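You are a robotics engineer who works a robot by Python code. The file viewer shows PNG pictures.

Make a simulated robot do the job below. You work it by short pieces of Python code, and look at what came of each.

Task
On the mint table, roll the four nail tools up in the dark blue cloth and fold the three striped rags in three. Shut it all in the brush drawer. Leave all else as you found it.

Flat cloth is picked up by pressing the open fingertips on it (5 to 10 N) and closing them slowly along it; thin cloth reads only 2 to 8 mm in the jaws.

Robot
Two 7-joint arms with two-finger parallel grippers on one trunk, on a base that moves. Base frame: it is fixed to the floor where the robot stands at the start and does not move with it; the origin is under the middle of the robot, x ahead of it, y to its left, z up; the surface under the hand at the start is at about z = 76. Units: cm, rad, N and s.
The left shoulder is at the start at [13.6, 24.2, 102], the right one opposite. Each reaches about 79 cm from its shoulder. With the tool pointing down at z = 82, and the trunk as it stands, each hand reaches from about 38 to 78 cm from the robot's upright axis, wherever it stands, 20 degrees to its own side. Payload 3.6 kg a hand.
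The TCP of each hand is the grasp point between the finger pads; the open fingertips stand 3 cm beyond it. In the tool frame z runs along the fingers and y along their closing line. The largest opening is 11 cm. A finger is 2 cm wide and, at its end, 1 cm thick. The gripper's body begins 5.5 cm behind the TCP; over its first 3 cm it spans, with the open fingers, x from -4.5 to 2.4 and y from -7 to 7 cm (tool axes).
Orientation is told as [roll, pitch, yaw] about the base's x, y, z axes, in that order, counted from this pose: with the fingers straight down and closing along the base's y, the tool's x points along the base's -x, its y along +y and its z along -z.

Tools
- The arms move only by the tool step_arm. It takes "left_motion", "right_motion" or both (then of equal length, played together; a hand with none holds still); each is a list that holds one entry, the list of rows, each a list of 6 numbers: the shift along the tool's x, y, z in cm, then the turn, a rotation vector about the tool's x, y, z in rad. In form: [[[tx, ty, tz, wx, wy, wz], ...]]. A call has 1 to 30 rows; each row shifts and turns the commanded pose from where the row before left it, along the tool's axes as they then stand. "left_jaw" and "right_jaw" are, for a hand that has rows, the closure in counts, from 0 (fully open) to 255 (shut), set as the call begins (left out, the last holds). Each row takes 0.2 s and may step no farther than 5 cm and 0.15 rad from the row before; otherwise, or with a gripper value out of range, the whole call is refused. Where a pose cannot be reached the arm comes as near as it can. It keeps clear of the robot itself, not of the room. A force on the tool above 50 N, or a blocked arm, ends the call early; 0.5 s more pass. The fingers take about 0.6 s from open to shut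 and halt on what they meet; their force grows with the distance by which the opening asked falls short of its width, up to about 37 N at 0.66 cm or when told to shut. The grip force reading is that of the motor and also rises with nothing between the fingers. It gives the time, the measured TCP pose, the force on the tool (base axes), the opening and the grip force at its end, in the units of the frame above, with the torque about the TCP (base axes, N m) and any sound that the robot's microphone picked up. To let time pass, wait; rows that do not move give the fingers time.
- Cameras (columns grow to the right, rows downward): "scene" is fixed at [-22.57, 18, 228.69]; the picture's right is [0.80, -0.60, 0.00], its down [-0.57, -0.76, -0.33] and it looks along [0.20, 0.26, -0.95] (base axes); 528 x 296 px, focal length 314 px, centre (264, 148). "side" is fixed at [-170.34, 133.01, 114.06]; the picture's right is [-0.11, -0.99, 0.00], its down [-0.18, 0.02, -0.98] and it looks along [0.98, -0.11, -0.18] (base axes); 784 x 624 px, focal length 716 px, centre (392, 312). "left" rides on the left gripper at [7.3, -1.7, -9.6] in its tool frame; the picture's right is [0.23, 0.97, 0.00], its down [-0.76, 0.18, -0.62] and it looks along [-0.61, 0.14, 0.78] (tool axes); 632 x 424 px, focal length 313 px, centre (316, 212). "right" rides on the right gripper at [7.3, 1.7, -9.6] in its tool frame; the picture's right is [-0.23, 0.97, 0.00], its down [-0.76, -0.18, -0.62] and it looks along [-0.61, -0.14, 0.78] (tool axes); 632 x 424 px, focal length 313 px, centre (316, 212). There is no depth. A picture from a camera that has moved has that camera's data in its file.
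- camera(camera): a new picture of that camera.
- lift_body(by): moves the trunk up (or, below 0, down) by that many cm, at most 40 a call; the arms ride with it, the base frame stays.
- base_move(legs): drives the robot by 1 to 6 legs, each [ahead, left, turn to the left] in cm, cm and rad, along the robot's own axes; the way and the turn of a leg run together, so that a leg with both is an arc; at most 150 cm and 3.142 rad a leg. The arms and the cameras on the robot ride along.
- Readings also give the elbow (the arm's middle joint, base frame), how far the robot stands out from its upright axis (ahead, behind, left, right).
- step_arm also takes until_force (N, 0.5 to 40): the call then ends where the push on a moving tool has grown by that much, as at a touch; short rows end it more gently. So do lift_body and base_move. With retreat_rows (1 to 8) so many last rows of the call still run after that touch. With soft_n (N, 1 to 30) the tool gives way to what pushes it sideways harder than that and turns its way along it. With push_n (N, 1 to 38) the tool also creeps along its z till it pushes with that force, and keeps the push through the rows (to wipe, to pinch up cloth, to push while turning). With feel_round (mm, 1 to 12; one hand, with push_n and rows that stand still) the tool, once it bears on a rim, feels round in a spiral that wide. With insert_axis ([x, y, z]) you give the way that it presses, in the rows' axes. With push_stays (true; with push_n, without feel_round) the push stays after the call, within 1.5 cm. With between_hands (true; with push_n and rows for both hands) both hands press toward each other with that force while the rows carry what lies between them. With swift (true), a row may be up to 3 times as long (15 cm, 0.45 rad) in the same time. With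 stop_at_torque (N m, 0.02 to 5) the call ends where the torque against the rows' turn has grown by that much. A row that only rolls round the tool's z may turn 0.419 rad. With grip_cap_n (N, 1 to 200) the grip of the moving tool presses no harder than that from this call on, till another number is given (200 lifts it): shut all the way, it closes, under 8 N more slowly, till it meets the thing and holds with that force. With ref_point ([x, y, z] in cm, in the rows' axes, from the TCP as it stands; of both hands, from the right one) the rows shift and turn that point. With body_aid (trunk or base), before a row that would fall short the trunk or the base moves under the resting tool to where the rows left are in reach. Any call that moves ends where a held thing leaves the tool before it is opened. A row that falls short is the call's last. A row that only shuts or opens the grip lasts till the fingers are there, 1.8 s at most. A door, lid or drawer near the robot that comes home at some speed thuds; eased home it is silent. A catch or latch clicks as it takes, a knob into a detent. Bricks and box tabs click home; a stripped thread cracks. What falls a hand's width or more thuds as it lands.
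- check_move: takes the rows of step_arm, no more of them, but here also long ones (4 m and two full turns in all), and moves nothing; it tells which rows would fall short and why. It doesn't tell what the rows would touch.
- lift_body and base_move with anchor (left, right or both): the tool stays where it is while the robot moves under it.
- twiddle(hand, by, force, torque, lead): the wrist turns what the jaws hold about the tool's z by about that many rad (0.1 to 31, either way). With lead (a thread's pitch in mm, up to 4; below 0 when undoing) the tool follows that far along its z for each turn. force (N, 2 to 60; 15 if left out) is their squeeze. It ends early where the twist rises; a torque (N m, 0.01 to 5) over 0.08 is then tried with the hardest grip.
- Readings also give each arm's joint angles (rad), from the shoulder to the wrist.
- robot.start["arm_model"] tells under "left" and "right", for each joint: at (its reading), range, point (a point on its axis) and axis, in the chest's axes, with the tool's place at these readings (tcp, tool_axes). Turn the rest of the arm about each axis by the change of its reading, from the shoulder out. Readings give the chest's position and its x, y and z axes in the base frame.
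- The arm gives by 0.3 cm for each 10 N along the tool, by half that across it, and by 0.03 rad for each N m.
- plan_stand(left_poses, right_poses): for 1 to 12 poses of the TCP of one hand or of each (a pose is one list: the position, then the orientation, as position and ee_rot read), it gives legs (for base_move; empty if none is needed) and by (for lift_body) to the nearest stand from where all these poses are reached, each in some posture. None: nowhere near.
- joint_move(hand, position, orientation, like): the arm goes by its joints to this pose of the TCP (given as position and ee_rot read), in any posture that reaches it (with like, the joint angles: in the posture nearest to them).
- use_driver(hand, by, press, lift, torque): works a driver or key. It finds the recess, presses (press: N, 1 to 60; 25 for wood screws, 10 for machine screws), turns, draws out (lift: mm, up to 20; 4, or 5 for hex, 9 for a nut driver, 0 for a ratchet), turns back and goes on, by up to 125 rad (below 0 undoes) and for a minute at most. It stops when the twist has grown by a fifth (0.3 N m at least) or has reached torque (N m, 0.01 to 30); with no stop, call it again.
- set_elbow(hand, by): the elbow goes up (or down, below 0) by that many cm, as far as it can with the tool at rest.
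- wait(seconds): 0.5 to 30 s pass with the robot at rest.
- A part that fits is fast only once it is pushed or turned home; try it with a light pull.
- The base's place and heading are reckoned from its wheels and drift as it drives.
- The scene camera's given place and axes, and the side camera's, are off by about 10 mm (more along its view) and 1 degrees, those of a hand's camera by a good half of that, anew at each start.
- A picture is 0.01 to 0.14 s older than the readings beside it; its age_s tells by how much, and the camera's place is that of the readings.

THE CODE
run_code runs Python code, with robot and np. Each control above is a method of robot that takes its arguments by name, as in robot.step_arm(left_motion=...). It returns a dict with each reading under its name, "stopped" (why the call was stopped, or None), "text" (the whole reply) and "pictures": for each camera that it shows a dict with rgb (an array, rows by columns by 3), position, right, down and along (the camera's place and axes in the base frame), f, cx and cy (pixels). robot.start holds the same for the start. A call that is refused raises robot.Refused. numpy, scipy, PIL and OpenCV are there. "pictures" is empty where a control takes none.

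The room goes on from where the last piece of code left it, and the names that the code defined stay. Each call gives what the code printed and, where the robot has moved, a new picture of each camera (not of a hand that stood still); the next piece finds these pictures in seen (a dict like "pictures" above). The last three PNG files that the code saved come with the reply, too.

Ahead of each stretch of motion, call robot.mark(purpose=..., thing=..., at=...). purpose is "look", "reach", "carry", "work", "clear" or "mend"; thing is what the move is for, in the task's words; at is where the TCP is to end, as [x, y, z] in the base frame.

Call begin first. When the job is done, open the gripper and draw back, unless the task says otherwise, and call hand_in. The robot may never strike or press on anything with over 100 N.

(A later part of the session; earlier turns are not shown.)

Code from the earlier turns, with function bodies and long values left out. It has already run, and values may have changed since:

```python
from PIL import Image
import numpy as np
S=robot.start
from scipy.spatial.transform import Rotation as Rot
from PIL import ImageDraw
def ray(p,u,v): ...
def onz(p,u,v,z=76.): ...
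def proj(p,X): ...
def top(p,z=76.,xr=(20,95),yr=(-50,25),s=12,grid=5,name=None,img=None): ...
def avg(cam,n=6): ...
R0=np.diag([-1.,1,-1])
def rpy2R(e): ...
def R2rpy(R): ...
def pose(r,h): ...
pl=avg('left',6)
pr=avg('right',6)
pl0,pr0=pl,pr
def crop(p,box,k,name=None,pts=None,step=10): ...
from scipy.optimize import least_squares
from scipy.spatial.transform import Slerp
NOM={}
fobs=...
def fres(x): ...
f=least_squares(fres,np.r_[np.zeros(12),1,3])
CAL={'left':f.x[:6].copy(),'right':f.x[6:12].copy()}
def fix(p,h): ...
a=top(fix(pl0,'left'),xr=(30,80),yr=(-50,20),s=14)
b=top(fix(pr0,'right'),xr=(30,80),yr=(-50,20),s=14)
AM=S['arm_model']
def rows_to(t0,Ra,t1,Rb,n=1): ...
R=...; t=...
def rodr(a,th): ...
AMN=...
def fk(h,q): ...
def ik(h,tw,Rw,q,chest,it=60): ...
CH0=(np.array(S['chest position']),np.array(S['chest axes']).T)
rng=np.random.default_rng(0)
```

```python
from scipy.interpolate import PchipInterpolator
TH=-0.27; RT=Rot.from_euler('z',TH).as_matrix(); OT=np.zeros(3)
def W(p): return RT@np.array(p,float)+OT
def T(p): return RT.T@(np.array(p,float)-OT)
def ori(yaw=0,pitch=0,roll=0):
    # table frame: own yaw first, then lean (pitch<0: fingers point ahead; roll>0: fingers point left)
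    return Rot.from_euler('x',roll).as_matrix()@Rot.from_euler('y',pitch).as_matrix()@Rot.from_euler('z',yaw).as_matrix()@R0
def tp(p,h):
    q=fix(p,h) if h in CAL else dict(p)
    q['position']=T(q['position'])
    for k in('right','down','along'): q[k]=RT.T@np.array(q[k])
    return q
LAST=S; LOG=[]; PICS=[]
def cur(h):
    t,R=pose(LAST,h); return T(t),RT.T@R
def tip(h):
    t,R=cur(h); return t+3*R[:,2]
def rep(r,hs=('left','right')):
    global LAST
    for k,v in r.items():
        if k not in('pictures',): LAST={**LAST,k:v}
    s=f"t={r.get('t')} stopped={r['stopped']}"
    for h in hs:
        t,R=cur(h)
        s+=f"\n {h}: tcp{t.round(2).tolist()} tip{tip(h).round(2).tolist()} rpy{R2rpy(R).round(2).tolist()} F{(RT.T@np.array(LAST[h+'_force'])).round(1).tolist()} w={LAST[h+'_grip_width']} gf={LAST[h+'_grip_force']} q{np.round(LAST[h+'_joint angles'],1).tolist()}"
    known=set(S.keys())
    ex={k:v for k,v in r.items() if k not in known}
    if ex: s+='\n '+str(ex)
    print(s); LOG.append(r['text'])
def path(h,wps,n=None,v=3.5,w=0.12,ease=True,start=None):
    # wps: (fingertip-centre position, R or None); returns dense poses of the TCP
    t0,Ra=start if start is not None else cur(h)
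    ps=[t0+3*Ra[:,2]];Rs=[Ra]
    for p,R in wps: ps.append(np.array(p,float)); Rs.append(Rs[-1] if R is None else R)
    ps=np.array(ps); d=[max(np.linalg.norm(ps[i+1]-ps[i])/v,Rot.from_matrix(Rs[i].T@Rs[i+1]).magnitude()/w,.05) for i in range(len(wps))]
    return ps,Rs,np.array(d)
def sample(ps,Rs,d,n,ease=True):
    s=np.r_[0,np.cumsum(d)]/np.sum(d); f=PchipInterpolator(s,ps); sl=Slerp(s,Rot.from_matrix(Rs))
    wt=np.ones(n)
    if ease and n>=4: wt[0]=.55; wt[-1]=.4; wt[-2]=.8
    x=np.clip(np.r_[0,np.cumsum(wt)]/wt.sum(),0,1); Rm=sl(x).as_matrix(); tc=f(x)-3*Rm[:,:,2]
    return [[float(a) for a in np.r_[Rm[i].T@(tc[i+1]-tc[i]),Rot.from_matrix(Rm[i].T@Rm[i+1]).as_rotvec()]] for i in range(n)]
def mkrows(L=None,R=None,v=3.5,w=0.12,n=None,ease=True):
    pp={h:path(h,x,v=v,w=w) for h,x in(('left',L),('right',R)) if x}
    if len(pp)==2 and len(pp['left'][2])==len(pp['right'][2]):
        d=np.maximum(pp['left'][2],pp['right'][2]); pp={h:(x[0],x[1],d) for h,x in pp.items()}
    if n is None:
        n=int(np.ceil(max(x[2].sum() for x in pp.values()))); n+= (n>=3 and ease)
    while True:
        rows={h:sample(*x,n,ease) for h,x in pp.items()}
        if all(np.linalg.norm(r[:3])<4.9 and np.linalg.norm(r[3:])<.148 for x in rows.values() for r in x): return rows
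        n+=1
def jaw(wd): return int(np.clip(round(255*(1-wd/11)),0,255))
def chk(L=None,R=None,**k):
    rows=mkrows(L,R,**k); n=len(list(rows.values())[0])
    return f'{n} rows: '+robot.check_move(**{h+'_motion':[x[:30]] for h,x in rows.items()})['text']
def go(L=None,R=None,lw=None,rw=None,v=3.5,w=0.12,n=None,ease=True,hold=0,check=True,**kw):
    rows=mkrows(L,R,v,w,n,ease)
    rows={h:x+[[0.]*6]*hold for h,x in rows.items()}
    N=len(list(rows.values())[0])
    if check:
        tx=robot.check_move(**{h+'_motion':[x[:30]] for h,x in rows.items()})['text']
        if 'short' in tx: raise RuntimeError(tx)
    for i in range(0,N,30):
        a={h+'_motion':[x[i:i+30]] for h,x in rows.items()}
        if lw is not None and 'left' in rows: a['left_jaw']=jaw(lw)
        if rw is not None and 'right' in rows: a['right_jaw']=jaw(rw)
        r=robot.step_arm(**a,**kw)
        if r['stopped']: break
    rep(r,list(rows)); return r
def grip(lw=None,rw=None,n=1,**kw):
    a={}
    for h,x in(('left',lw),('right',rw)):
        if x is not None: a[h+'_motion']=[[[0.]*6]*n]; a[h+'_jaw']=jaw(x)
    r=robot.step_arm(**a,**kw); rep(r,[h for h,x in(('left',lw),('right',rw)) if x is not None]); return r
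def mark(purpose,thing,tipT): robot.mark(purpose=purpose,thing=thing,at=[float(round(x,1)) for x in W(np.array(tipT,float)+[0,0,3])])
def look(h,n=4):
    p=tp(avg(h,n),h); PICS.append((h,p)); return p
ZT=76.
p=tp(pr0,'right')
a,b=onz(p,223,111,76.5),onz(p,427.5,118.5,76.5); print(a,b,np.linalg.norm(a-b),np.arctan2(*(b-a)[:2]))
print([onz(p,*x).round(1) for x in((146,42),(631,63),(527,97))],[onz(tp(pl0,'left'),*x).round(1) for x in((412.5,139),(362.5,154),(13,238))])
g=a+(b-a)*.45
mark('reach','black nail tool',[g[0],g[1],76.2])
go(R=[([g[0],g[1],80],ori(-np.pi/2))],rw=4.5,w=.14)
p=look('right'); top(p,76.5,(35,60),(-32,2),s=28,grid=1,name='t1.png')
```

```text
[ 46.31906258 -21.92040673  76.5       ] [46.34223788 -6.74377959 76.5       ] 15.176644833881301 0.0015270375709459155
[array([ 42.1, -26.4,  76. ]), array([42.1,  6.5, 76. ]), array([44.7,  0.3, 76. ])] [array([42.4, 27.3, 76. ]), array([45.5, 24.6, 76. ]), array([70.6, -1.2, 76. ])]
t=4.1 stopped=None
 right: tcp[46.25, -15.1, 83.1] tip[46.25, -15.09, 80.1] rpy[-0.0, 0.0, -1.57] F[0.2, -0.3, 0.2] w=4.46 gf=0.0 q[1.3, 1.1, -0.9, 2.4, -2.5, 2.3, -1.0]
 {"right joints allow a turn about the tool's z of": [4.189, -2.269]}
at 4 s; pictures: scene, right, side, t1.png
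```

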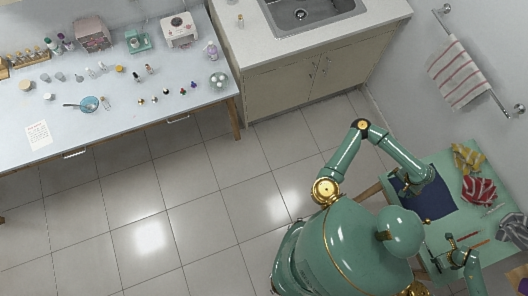

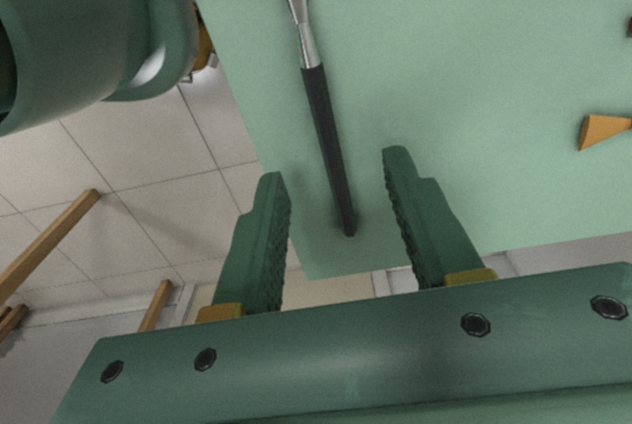

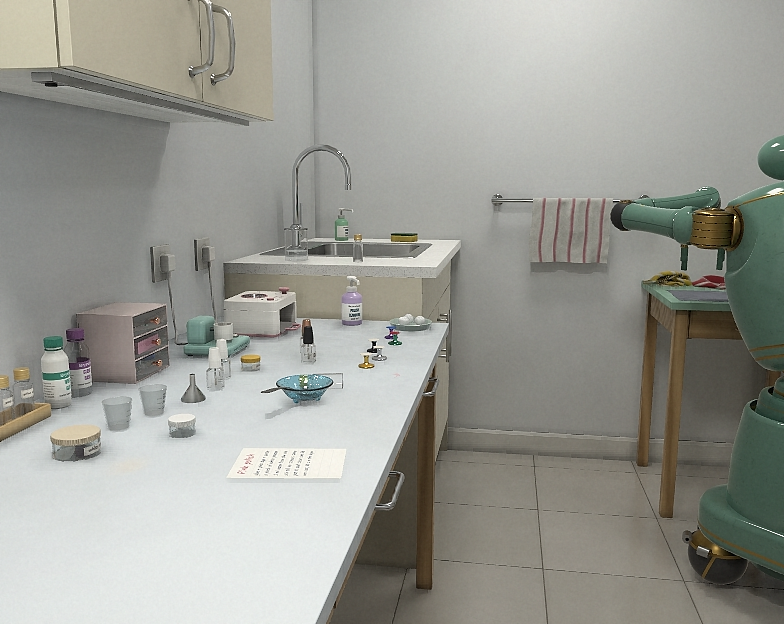

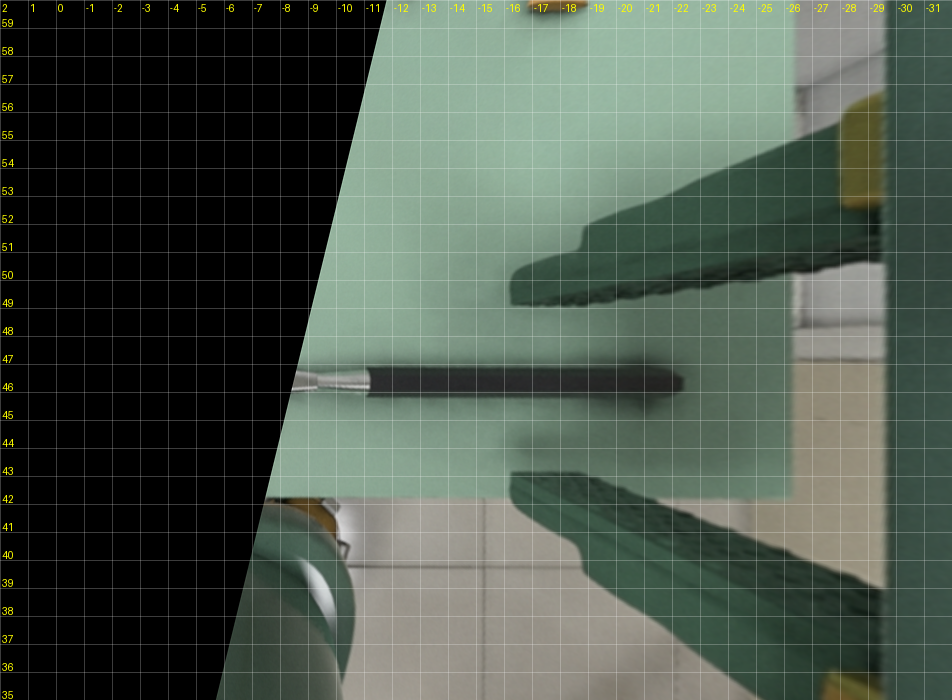

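```python
r=go(R=[([46.35,-15.0,75.4],None)],v=1.0,until_force=2.5,ease=False)
print(r['text'])
```

```text
t=6.6 stopped=stopped in row 5 (right hand): the force on the tool changed by as much as was asked; the commanded pose now lies on the row's line, as far along as the tool got
 right: tcp[46.32, -14.96, 79.14] tip[46.32, -14.95, 76.14] rpy[0.0, 0.0, -1.57] F[0.4, -0.3, 1.6] w=4.46 gf=0.1 q[1.2, 1.1, -0.9, 2.4, -2.5, 2.2, -0.9]
 {"right joints allow a turn about the tool's z of": [4.189, -2.269], 'stopped in row 5 (right hand)': "the force on the tool changed by as much as was asked; the commanded pose now lies on the row's line, as far along as the tool got"}
t: 6.6
left_position: [46.92, 6.54, 89.78]
left_ee_rot: [-0.007, 0.0, 0.009]
left_force: [0.6, 0.1, 0.1]
left_ft_torque: [-0.01, 0.08, -0.01]
left_grip_width: 11.0
left_grip_force: 0.1
left_joint angles: [1.97, 0.447, -1.421, 1.967, 2.417, -2.107, 2.265]
left_elbow: [42.89, 35.0, 104.39]
right_position: [40.65, -26.77, 79.14]
right_ee_rot: [0.0, 0.004, -1.843]
right_force: [0.3, -0.4, 1.6]
right_ft_torque: [0.01, -0.01, 0.0]
right_grip_width: 4.46
right_grip_force: 0.1
right_joint angles: [1.201, 1.141, -0.939, 2.396, -2.539, 2.18, -0.916]
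right_elbow: [26.3, -51.61, 93.58]
right joints allow a turn about the tool's z of: [4.189, -2.269]
trunk travel left (down, up): [-14.0, 62.3]
robot x, y, heading: [0.17, 0.25, 0.001]
stands out: [53.0, 27.0, 41.0, 59.0]
chest position: [11.79, -0.01, 102.62]
chest axes: [[0.9452, 0.0, -0.3264], [0.0, 1.0, 0.0001], [0.3264, -0.0001, 0.9452]]
stopped in row 5 (right hand): the force on the tool changed by as much as was asked; the commanded pose now lies on the row's line, as far along as the tool got
at 7 s; pictures: scene, right, side
```

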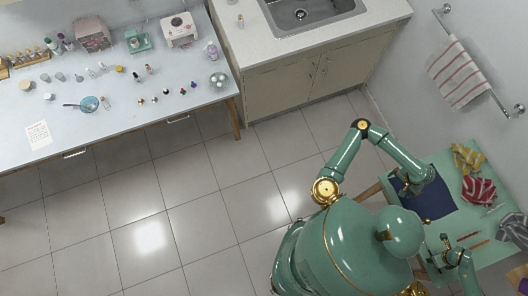

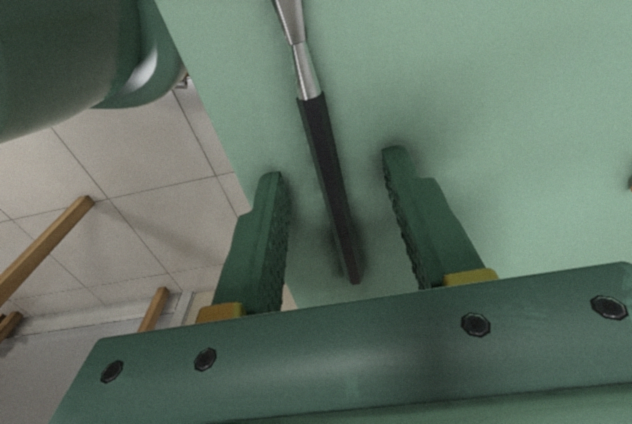

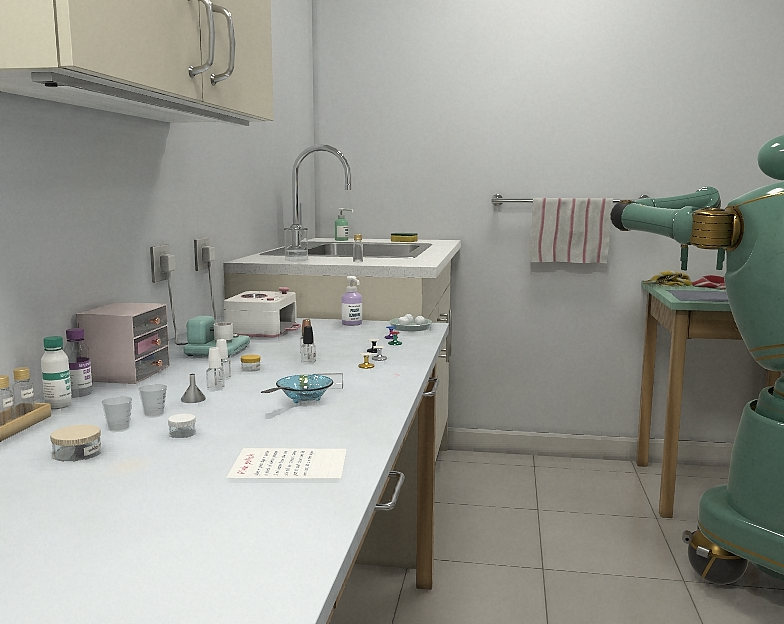

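```python
ZT=76.15
r=go(R=[(tip('right')+[0,0,.1],None)],rw=0,hold=3,grip_cap_n=12)
def emu(ur,vr,L=None,R=None,n=6,psi=0):
    # check table-frame poses as if the robot stood at (ur,vr) square to the table
    x,y,hd=LAST['robot x, y, heading']; Rz=Rot.from_euler('z',hd-psi).as_matrix(); a={}
    for h,w_ in(('left',L),('right',R)):
        if w_ is None: continue
        t,Rr=pose(LAST,h); rows=[]
        for p,Ro in w_:
            t1=Rz@(np.array(p,float)-3*Ro[:,2]-[ur,vr,0])+[x,y,0]; R1=Rz@Ro
            rows+=rows_to(t,Rr,t1,R1,n); t,Rr=t1,R1
        a[h+'_motion']=[rows]
    return robot.check_move(**a)['text']
for ur,vr in((9,4),(9,8),(12,8),(6,8)):
    print(ur,vr)
    print(' near',emu(ur,vr,[([46.5,22,86],ori()),([46.5,22,76.2],ori())],[([46.5,2.5,86],ori()),([46.5,2.5,76.2],ori())],4))
    print(' far ',emu(ur,vr,[([60,22,86],ori()),([73,22,77.5],ori(0,.3))],[([60,2.5,86],ori()),([73,2.5,77.5],ori(0,.3))],4))
    print(' silver',emu(ur,vr,None,[([85,-8,76.3],ori(0,-.25))]))
```

```text
t=8.2 stopped=None
 right: tcp[46.32, -14.95, 79.27] tip[46.32, -14.95, 76.27] rpy[0.0, 0.0, -1.57] F[0.2, -0.0, 0.2] w=2.08 gf=0.1 q[1.2, 1.1, -0.9, 2.4, -2.5, 2.2, -0.9]
 {'left_mean force': [0.5, -0.23, -0.09], 'right_mean force': [-0.02, -0.01, 0.16], "right joints allow a turn about the tool's z of": [4.189, -2.269]}
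9 4
 near every row is in reach
 far  right hand would fall short: row 8 (row 8: joint 7 at its end (1 is at the shoulder); short by 3.1 cm and 0.052 rad; the last pose is in reach with the trunk moved by -5.0 cm; with body_aid the robot looks for a place from which the rows are in reach)
 silver every row is in reach
9 8
 near every row is in reach
 far  right hand would fall short: row 8 (row 8: joint 7 at its end (1 is at the shoulder); short by 2.8 cm and 0.052 rad; another posture of the arm reaches the last pose; with body_aid the robot looks for a place from which the rows are in reach)
 silver every row is in reach
12 8
 near left hand would fall short: row 4, 5, 6, 7, 8 (row 4: joint 4 at its end (1 is at the shoulder); short by 0.3 cm and 0.0 rad; the last pose is in reach with the trunk moved by 5.0 cm; with body_aid the robot looks for a place from which the rows are in reach)
 far  right hand would fall short: row 8 (row 8: joint 7 at its end (1 is at the shoulder); short by 0.5 cm and 0.017 rad; another posture of the arm reaches the last pose; with body_aid the robot looks for a place from which the rows are in reach)
 silver every row is in reach
6 8
 near every row is in reach
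 far  left hand would fall short: row 8 (row 8: the arm is stretched; short by 0.5 cm and 0.017 rad; the last pose is in reach with the trunk moved by -5.0 cm; with body_aid the robot looks for a place from which the rows are in reach)
right hand would fall short: row 7, 8 (row 7: joint 7 at its end (1 is at the shoulder); short by 1.1 cm and 0.017 rad; the last pose is in reach with the trunk moved by -10.0 cm; with body_aid the robot looks for a place from which the rows are in reach)
 silver right hand would fall short: row 6 (row 6: joint 7 at its end (1 is at the shoulder); short by 1.9 cm and 0.087 rad; the last pose is in reach with the trunk moved by -5.0 cm; with body_aid the robot looks for a place from which the rows are in reach)
at 9 s; pictures: scene, right, side
```

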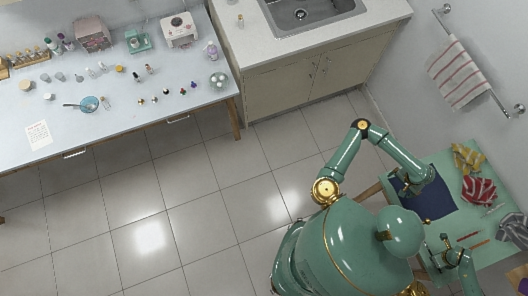

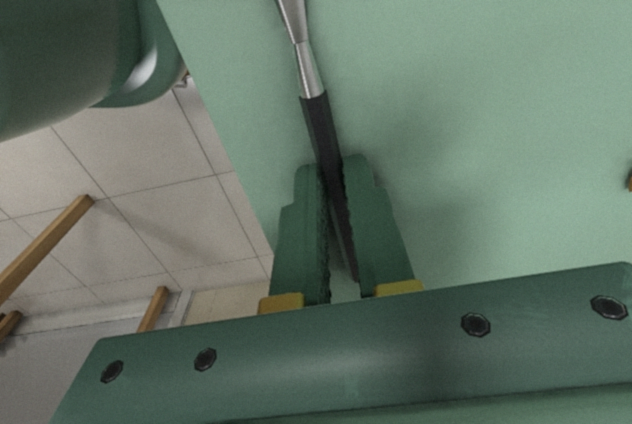

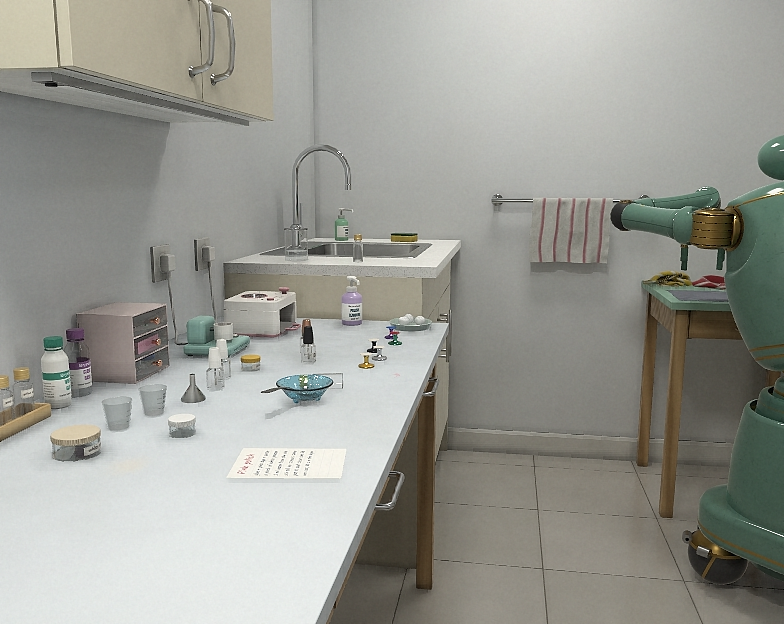

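```python
r=grip(rw=0)
assert 0.6<LAST['right_grip_width']<1.4
mark('carry','black nail tool',[62,12,77])
go(R=[([46.5,-14.9,80],None),([50,-9,85],None)],L=[([41,23,91],None),(T([42,27,100]),ori(-.35+.27))])
def drive(u,v,hd=None,**k):
    x,y,h0=LAST['robot x, y, heading']; h1=TH if hd is None else TH+hd
    d=W([u,v,0])[:2]-[x,y]; dh=h1-h0; a=h0+dh/2
    leg=np.array([[np.cos(a),np.sin(a)],[-np.sin(a),np.cos(a)]])@d/(np.sinc(dh/2/np.pi))
    r=robot.base_move(legs=[[float(leg[0]),float(leg[1]),float(dh)]],**k); rep(r)
    x,y,h=r['robot x, y, heading']; print('base',T([x,y,0]).round(2),round(h-TH,3)); return r
drive(10,8)
pL=look('left'); top(pL,ZT,(40,100),(-32,32),s=16,grid=2,name='t1.png')
```

```text
t=9.4 stopped=None
 right: tcp[46.34, -14.98, 79.25] tip[46.34, -14.98, 76.25] rpy[0.0, 0.0, -1.57] F[0.2, 0.6, 1.5] w=1.02 gf=10.3 q[1.2, 1.1, -0.9, 2.4, -2.5, 2.2, -0.9]
 {'left_mean force': [0.49, -0.2, -0.06], 'right_mean force': [0.29, -0.1, 1.62], "right joints allow a turn about the tool's z of": [4.189, -2.269]}
Traceback (most recent call last):
  File "code9", line 5, in <module>
    go(R=[([46.5,-14.9,80],None),([50,-9,85],None)],L=[([41,23,91],None),(T([42,27,100]),ori(-.35+.27))])
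    ~~^^^^^^^^^^^^^^^^^^^^^^^^^^^^^^^^^^^^^^^^^^^^^^^^^^^^^^^^^^^^^^^^^^^^^^^^^^^^^^^^^^^^^^^^^^^^^^^^^^^
  File "code6", line 64, in go
    if 'short' in tx: raise RuntimeError(tx)
                      ^^^^^^^^^^^^^^^^^^^^^^
RuntimeError: left hand would fall short: row 9 (row 9: joint 1, 5 at its end (1 is at the shoulder); short by 1.2 cm and 0.035 rad; another posture of the arm reaches the last pose; with body_aid the robot looks for a place from which the rows are in reach)
at 9 s; pictures: scene, side
```

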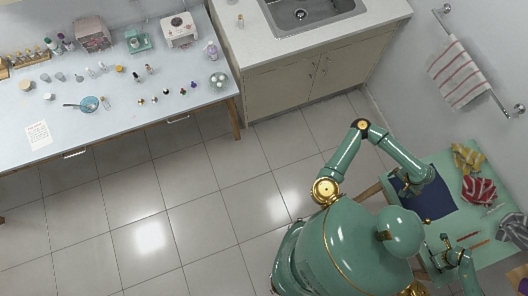

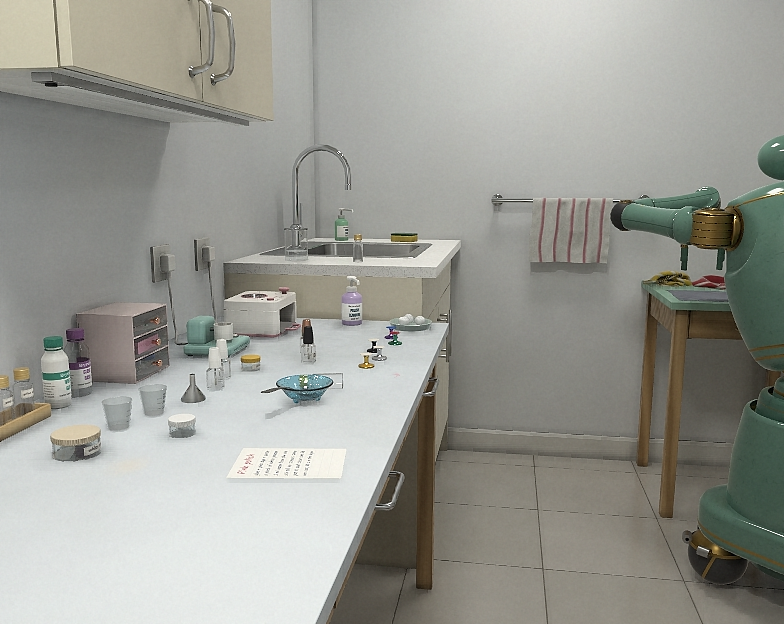

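```python
def drive(u,v,hd=None,**k):
    x,y,h0=LAST['robot x, y, heading']; h1=TH if hd is None else TH+hd
    d=W([u,v,0])[:2]-[x,y]; dh=h1-h0; a=h0+dh/2
    leg=np.array([[np.cos(a),np.sin(a)],[-np.sin(a),np.cos(a)]])@d/(np.sinc(dh/2/np.pi))
    r=robot.base_move(legs=[[float(leg[0]),float(leg[1]),float(dh)]],**k); rep(r)
    x,y,h=r['robot x, y, heading']; print('base',T([x,y,0]).round(2),round(h-TH,3)); return r
Rq=[([46.5,-14.9,80],None),([50,-9,85],None)]
for z,yw,ro in((96,-.3,-.3),(94,-.3,-.3),(94,-.3,-.15),(92,-.3,0)):
    Lq=[([41,23,89.5],None),(T([42,26,z]),RT.T@ori(yw,0,ro))]
    c=chk(L=Lq,R=Rq); print(z,yw,ro,c)
    if 'short' not in c: break
go(L=Lq,R=Rq)
drive(10,8)
pL=look('left'); top(pL,ZT,(40,100),(-32,32),s=16,grid=2,name='t1.png')
```

```text
96 -0.3 -0.3 8 rows: every row is in reach
t=11.4 stopped=None
 left: tcp[33.2, 37.11, 98.89] tip[33.45, 36.26, 96.02] rpy[-0.29, -0.09, -0.01] F[0.6, -0.9, 0.1] w=11.0 gf=0.0 q[1.9, 1.2, -1.0, 2.2, 2.8, -2.2, 1.5]
 right: tcp[49.99, -8.93, 88.06] tip[49.99, -8.94, 85.06] rpy[-0.0, -0.0, -1.57] F[0.2, 0.1, 0.2] w=1.02 gf=9.9 q[1.7, 0.9, -1.1, 2.2, -2.4, 2.4, -0.9]
 {"left joints allow a turn about the tool's z of": [4.538, -1.571], "right joints allow a turn about the tool's z of": [4.189, -2.269]}
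t=13.6 stopped=None
 left: tcp[52.03, 34.34, 98.89] tip[52.03, 33.46, 96.02] rpy[-0.29, -0.09, -0.3] F[0.3, -0.6, 0.0] w=11.0 gf=0.0 q[1.9, 1.2, -1.0, 2.2, 2.8, -2.2, 1.5]
 right: tcp[55.46, -14.55, 88.01] tip[55.46, -14.56, 85.01] rpy[0.0, -0.0, -1.84] F[-0.2, 0.4, -0.3] w=1.02 gf=10.5 q[1.7, 0.9, -1.1, 2.2, -2.4, 2.4, -0.9]
base [9.66 7.52 0.  ] -0.004
at 14 s; pictures: scene, right, left, side, t1.png
```

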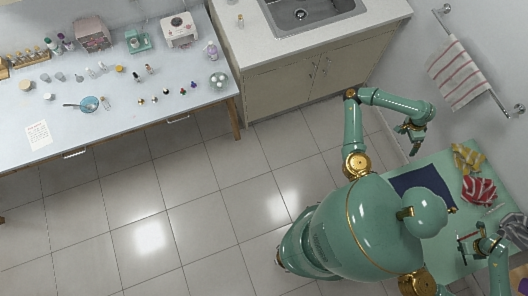

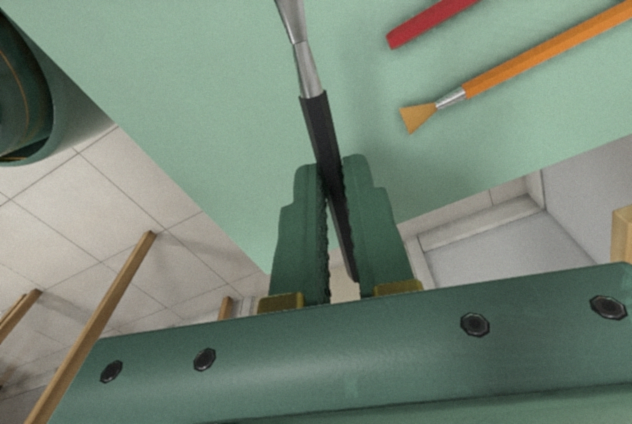

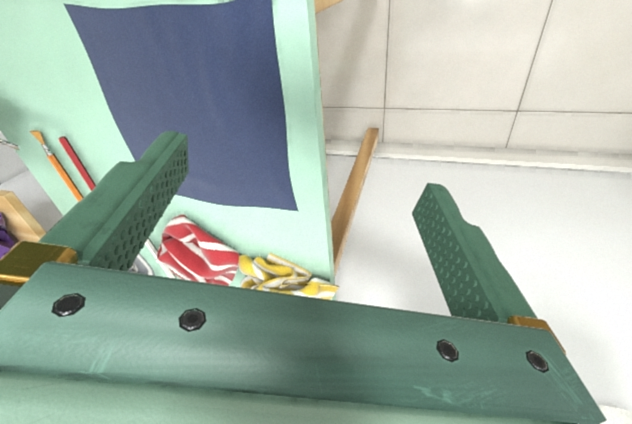

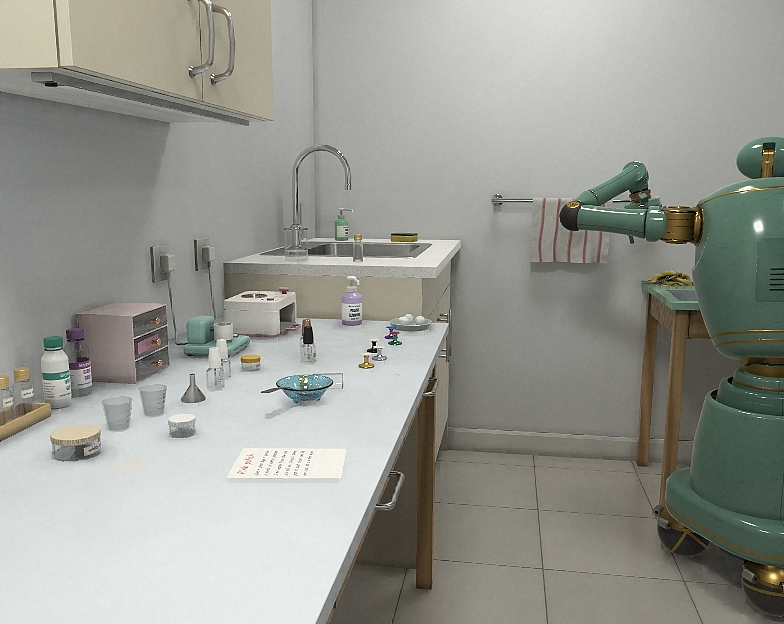

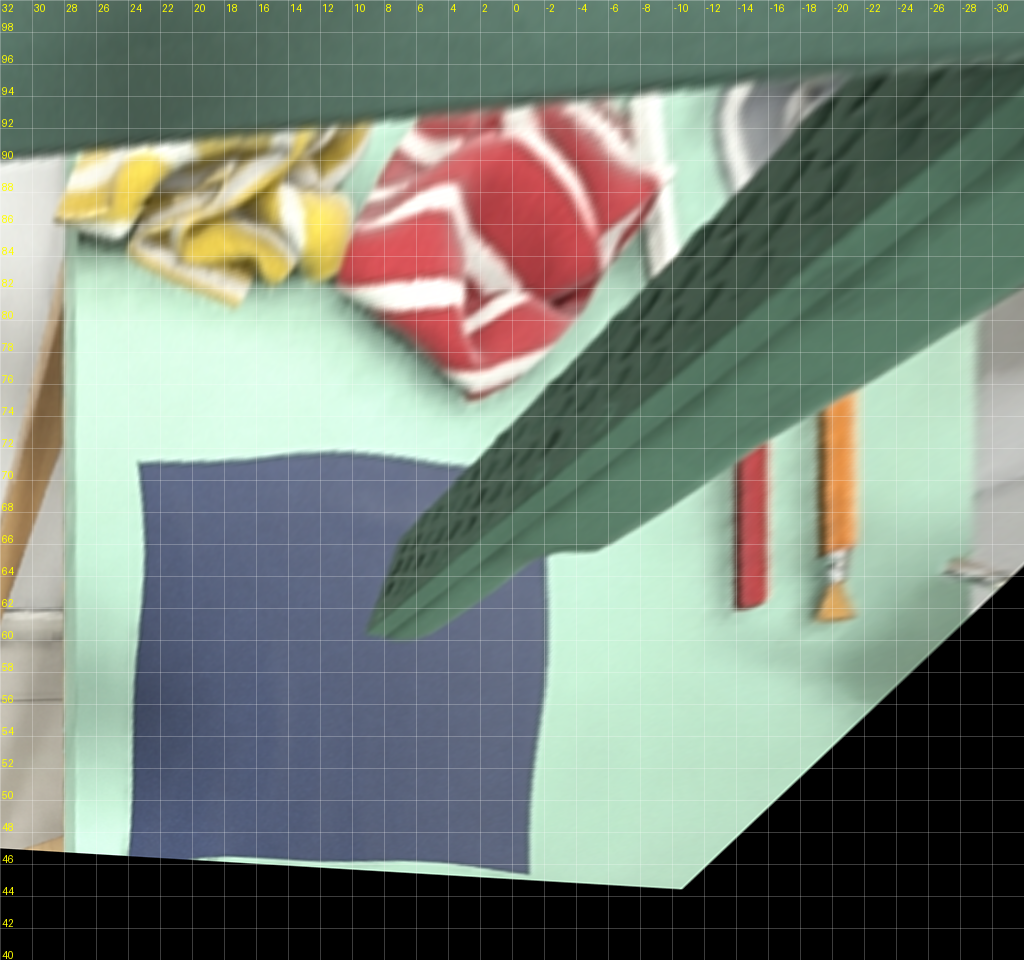

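```python
pR=look('right'); top(pR,76.5,(50,85),(-32,0),s=24,grid=1,name='t1.png')
mark('carry','black nail tool',[64,11.3,76.4])
go(R=[([60,0,84],ori(-1.68)),([63.8,10.6,80.5],ori(-np.pi/2)),([64,11.3,78.2],None)],v=4)
p=look('right'); top(p,ZT+.1,(45,85),(-15,25),s=24,grid=1,name='t2.png')
```

```text
t=16.0 stopped=None
 right: tcp[64.02, 11.37, 81.14] tip[64.01, 11.37, 78.14] rpy[-0.0, 0.0, -1.57] F[0.2, 0.1, 0.1] w=1.02 gf=10.8 q[1.7, 0.1, -1.4, 1.4, -2.5, 2.1, -1.0]
 {"right joints allow a turn about the tool's z of": [4.189, -2.269]}
at 16 s; pictures: scene, right, side, t1.png, t2.png
```

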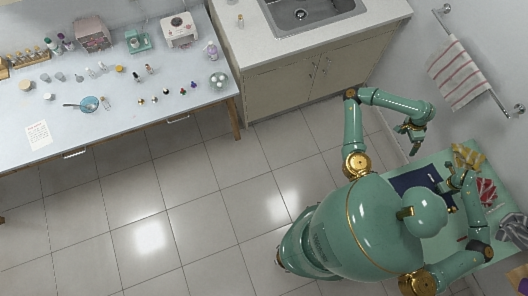

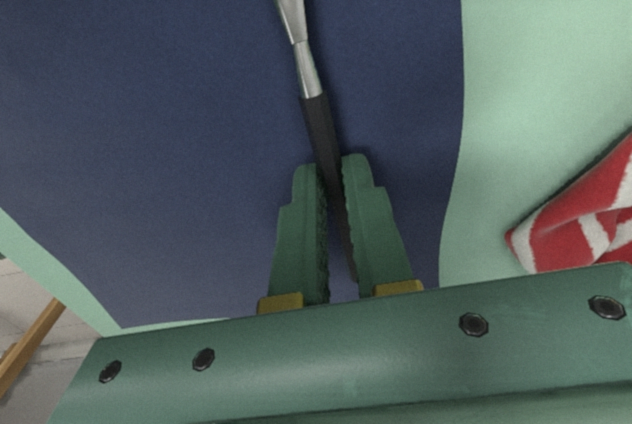

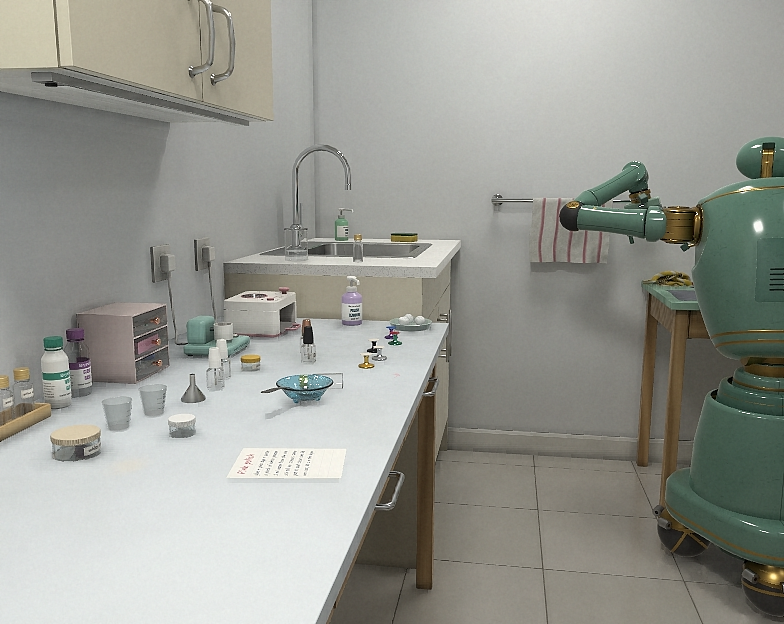

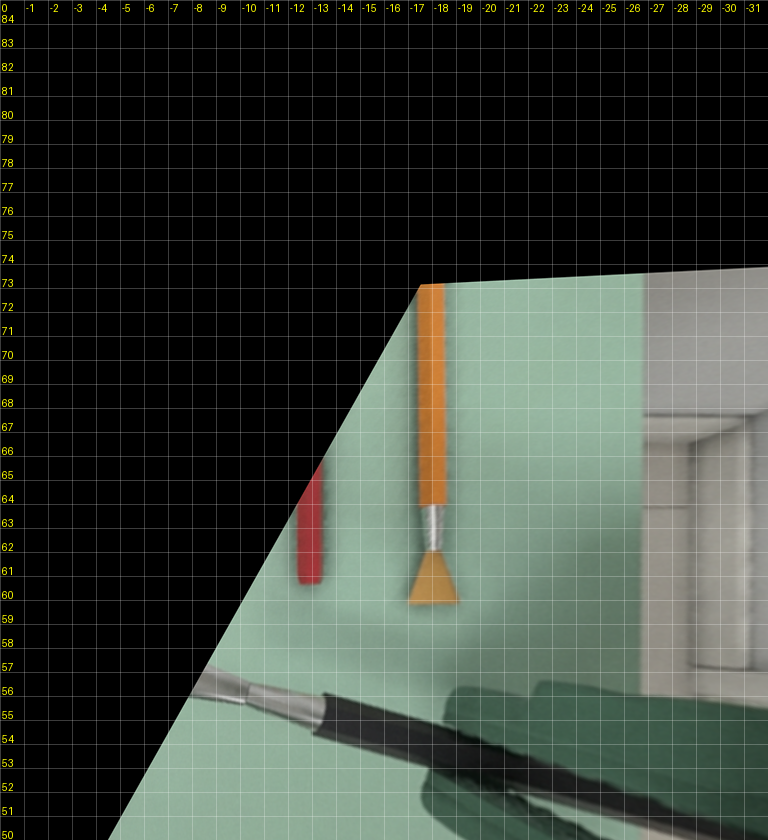

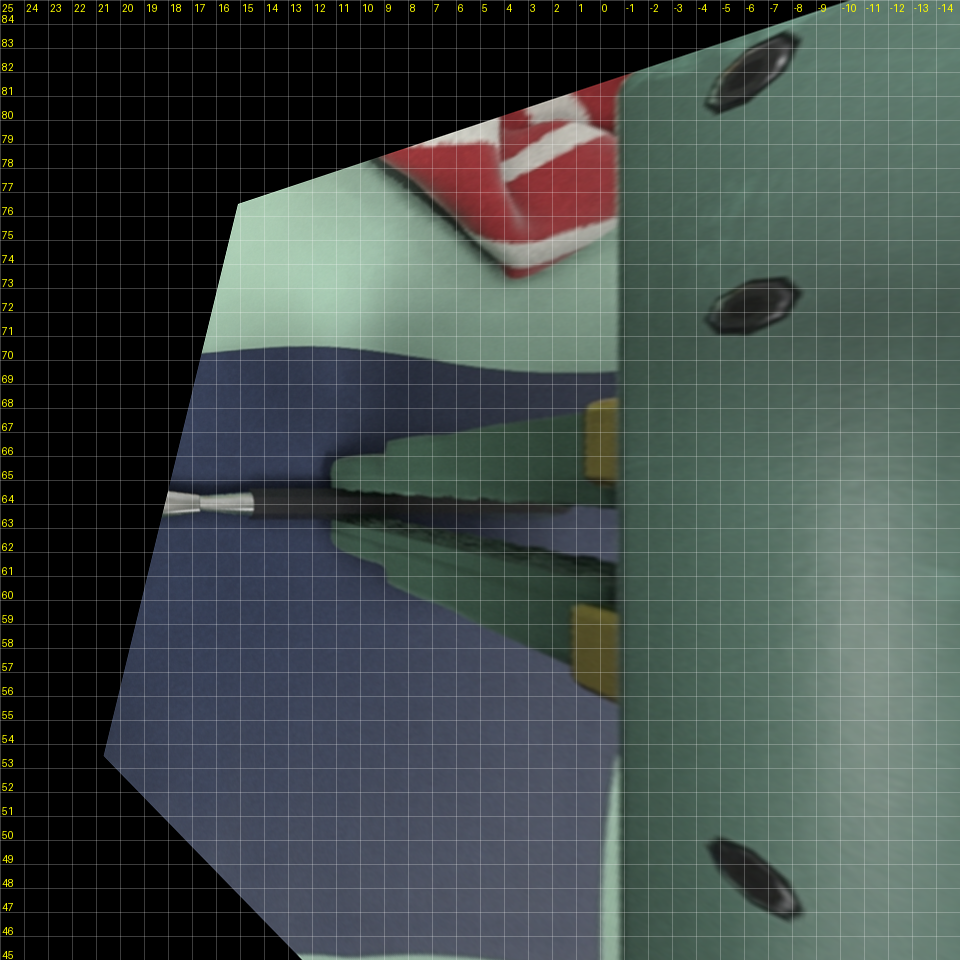

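```python
def brief():
    pass
r=go(R=[([63.3,11.7,76.3],None)],v=.8,until_force=2.5,ease=False)
mark('clear','black nail tool',[63.3,11.7,80])
grip(rw=2.4)
mark('reach','orange nail brush',[68.5,-18,76.3])
go(R=[([63.3,11.7,79.5],None),([65,0,84],ori(-.9)),([68,-15,83],ori(-.15)),([68.5,-18,80],ori(0))],rw=4,v=4.2,w=.14)
p=look('right'); top(p,76.6,(60,100),(-30,10),s=24,grid=1,name='t2.png')
pL=look('left'); top(pL,ZT,(40,100),(-32,32),s=16,grid=2,name='t1.png')
```

```text
t=17.6 stopped=stopped in row 3 (right hand): the force on the tool changed by as much as was asked; the commanded pose now lies on the row's line, as far along as the tool got
 right: tcp[63.41, 11.59, 79.5] tip[63.4, 11.6, 76.5] rpy[-0.0, 0.0, -1.57] F[-0.0, 0.1, 0.2] w=1.02 gf=9.9 q[1.7, 0.1, -1.4, 1.4, -2.5, 2.1, -0.9]
 {"right joints allow a turn about the tool's z of": [4.014, -2.269], 'stopped in row 3 (right hand)': "the force on the tool changed by as much as was asked; the commanded pose now lies on the row's line, as far along as the tool got"}
t=18.2 stopped=None
 right: tcp[63.36, 11.64, 79.43] tip[63.35, 11.65, 76.43] rpy[-0.0, 0.0, -1.57] F[0.1, -0.2, 0.4] w=2.42 gf=0.1 q[1.7, 0.1, -1.4, 1.4, -2.5, 2.1, -0.9]
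 {'left_mean force': [0.62, 0.05, 0.1], 'right_mean force': [0.09, 0.01, 0.47], "right joints allow a turn about the tool's z of": [4.014, -2.269]}
t=21.3 stopped=None
 right: tcp[68.52, -18.04, 83.11] tip[68.52, -18.03, 80.11] rpy[0.0, 0.0, -0.0] F[-0.0, 0.1, 0.2] w=4.03 gf=0.1 q[2.0, 0.8, -1.7, 1.6, -2.1, 1.8, -2.9]
 {"right joints allow a turn about the tool's z of": [6.283, -0.175]}
at 21 s; pictures: scene, right, side, t2.png, t1.png
```

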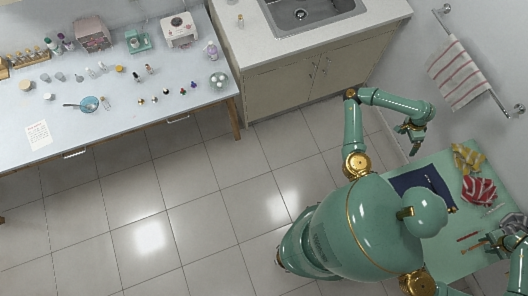

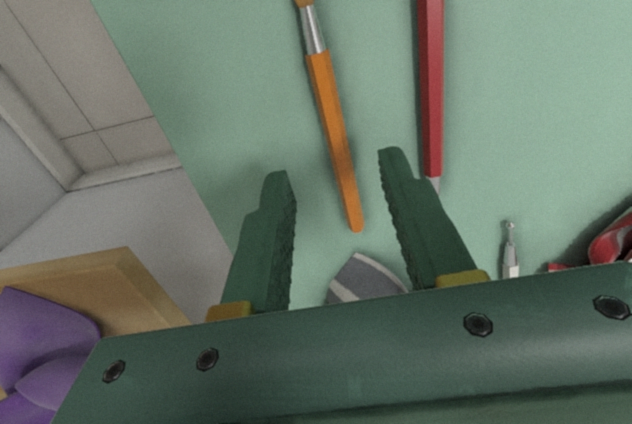

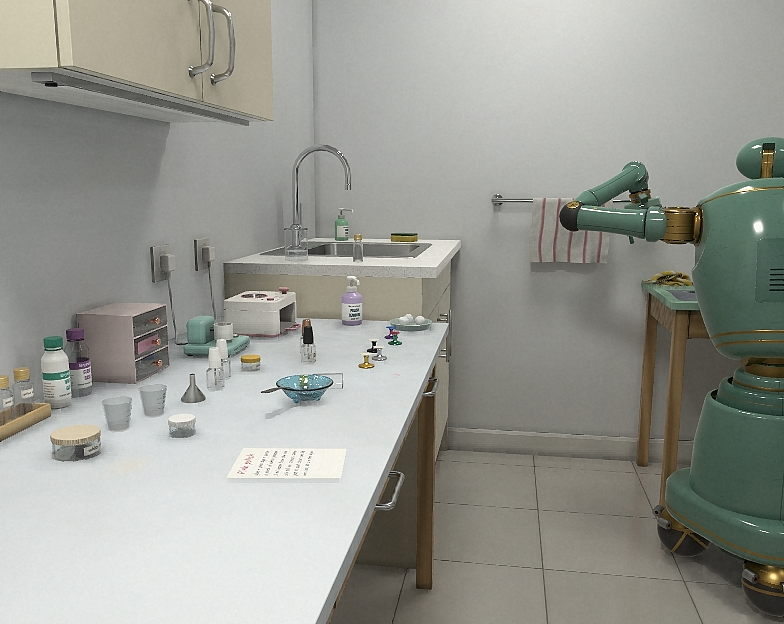

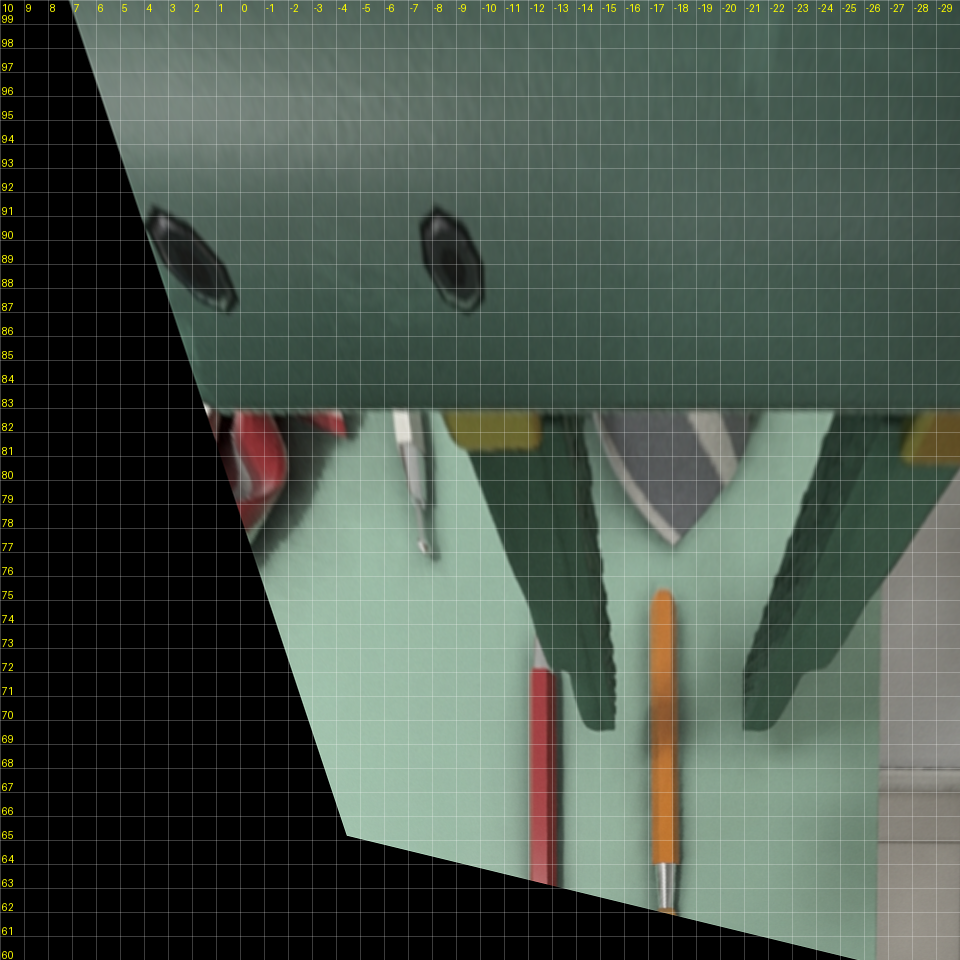

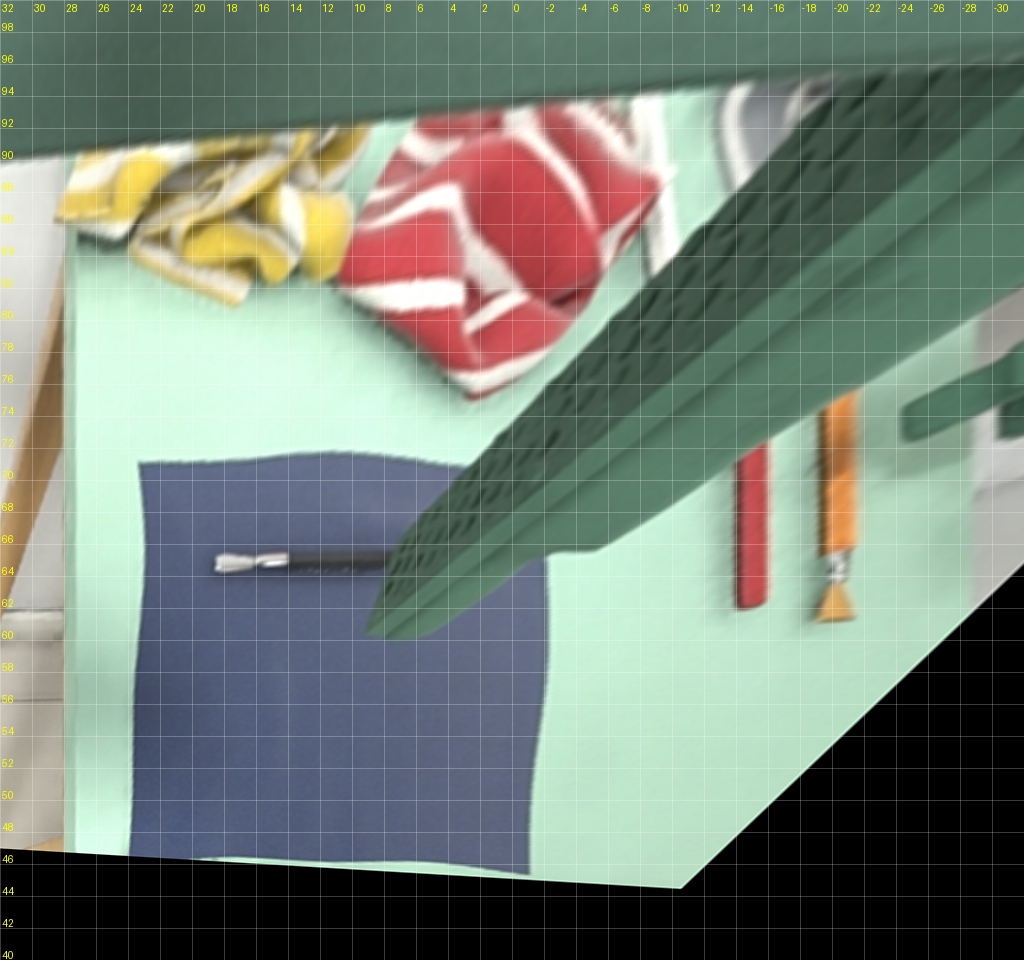

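```python
r=go(R=[([68,-17.65,76.3],None)],v=1.6,until_force=3)
grip(rw=0)
assert 0.6<LAST['right_grip_width']<1.4
mark('carry','orange nail brush',[61,11.8,76.5])
go(R=[([68,-17.4,79.5],None),([65,-5,83],ori(-.7)),([61.3,9.5,81],ori(-1.5)),([61,11.8,78],ori(-np.pi/2)),([61,11.8,76.55],None)],v=4.2,w=.14)
mark('clear','orange nail brush',[61,11.8,80])
grip(rw=1.75)
p=look('right'); top(p,76.7,(52,72),(0,25),s=36,grid=1,name='t1.png')
mark('reach','red nail brush',[67.8,-12.6,76.3])
go(R=[([61,11.8,79.3],None)],ease=False,n=1,check=False)
go(R=[([64,0,82.5],ori(-.8)),([67.5,-11,81.5],ori(-.1)),([67.8,-12.6,79],ori(0))],rw=4,v=4.2,w=.14)
p=look('right'); top(p,76.6,(60,100),(-30,10),s=24,grid=1,name='t2.png')
```

```text
t=23.3 stopped=None
 right: tcp[68.1, -17.67, 79.31] tip[68.1, -17.65, 76.31] rpy[0.0, 0.0, -0.0] F[0.1, 0.0, 1.6] w=4.03 gf=0.1 q[1.9, 0.8, -1.7, 1.7, -2.1, 1.8, -2.8]
 {"right joints allow a turn about the tool's z of": [6.283, -0.175]}
t=25.9 stopped=None
 right: tcp[68.06, -17.64, 79.3] tip[68.07, -17.63, 76.3] rpy[0.0, -0.0, 0.0] F[-0.4, 1.7, 2.0] w=1.02 gf=14.7 q[1.9, 0.8, -1.7, 1.7, -2.1, 1.8, -2.8]
 {'left_mean force': [0.39, -0.42, 0.11], 'right_mean force': [0.35, 0.53, 1.87], "right joints allow a turn about the tool's z of": [6.283, -0.175]}
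t=29.1 stopped=None
 right: tcp[61.12, 11.86, 79.45] tip[61.13, 11.86, 76.45] rpy[0.0, -0.0, -1.57] F[-0.3, 0.6, 1.0] w=1.02 gf=15.0 q[1.7, 0.1, -1.4, 1.5, -2.5, 2.1, -0.8]
 {"right joints allow a turn about the tool's z of": [4.014, -2.443]}
t=29.7 stopped=None
 right: tcp[61.14, 11.85, 79.44] tip[61.14, 11.84, 76.44] rpy[0.0, -0.0, -1.57] F[0.2, 0.8, 1.3] w=1.8 gf=0.1 q[1.7, 0.1, -1.4, 1.5, -2.5, 2.1, -0.8]
 {'left_mean force': [0.0, -0.73, 0.0], 'right_mean force': [0.23, 0.03, 1.46], "right joints allow a turn about the tool's z of": [4.014, -2.443]}
t=30.4 stopped=None
 right: tcp[61.02, 11.79, 82.25] tip[61.02, 11.79, 79.25] rpy[0.0, -0.0, -1.57] F[0.0, 0.2, -0.1] w=1.8 gf=0.0 q[1.8, 0.1, -1.4, 1.5, -2.4, 2.1, -0.8]
 {"right joints allow a turn about the tool's z of": [4.014, -2.269]}
t=33.3 stopped=None
 right: tcp[67.84, -12.63, 82.04] tip[67.83, -12.63, 79.04] rpy[0.0, 0.0, -0.0] F[0.0, 0.2, 0.1] w=4.0 gf=0.1 q[1.9, 0.7, -1.7, 1.7, -2.1, 1.8, -2.8]
 {"right joints allow a turn about the tool's z of": [6.109, -0.349]}
at 33 s; pictures: scene, right, side, t1.png, t2.png
```

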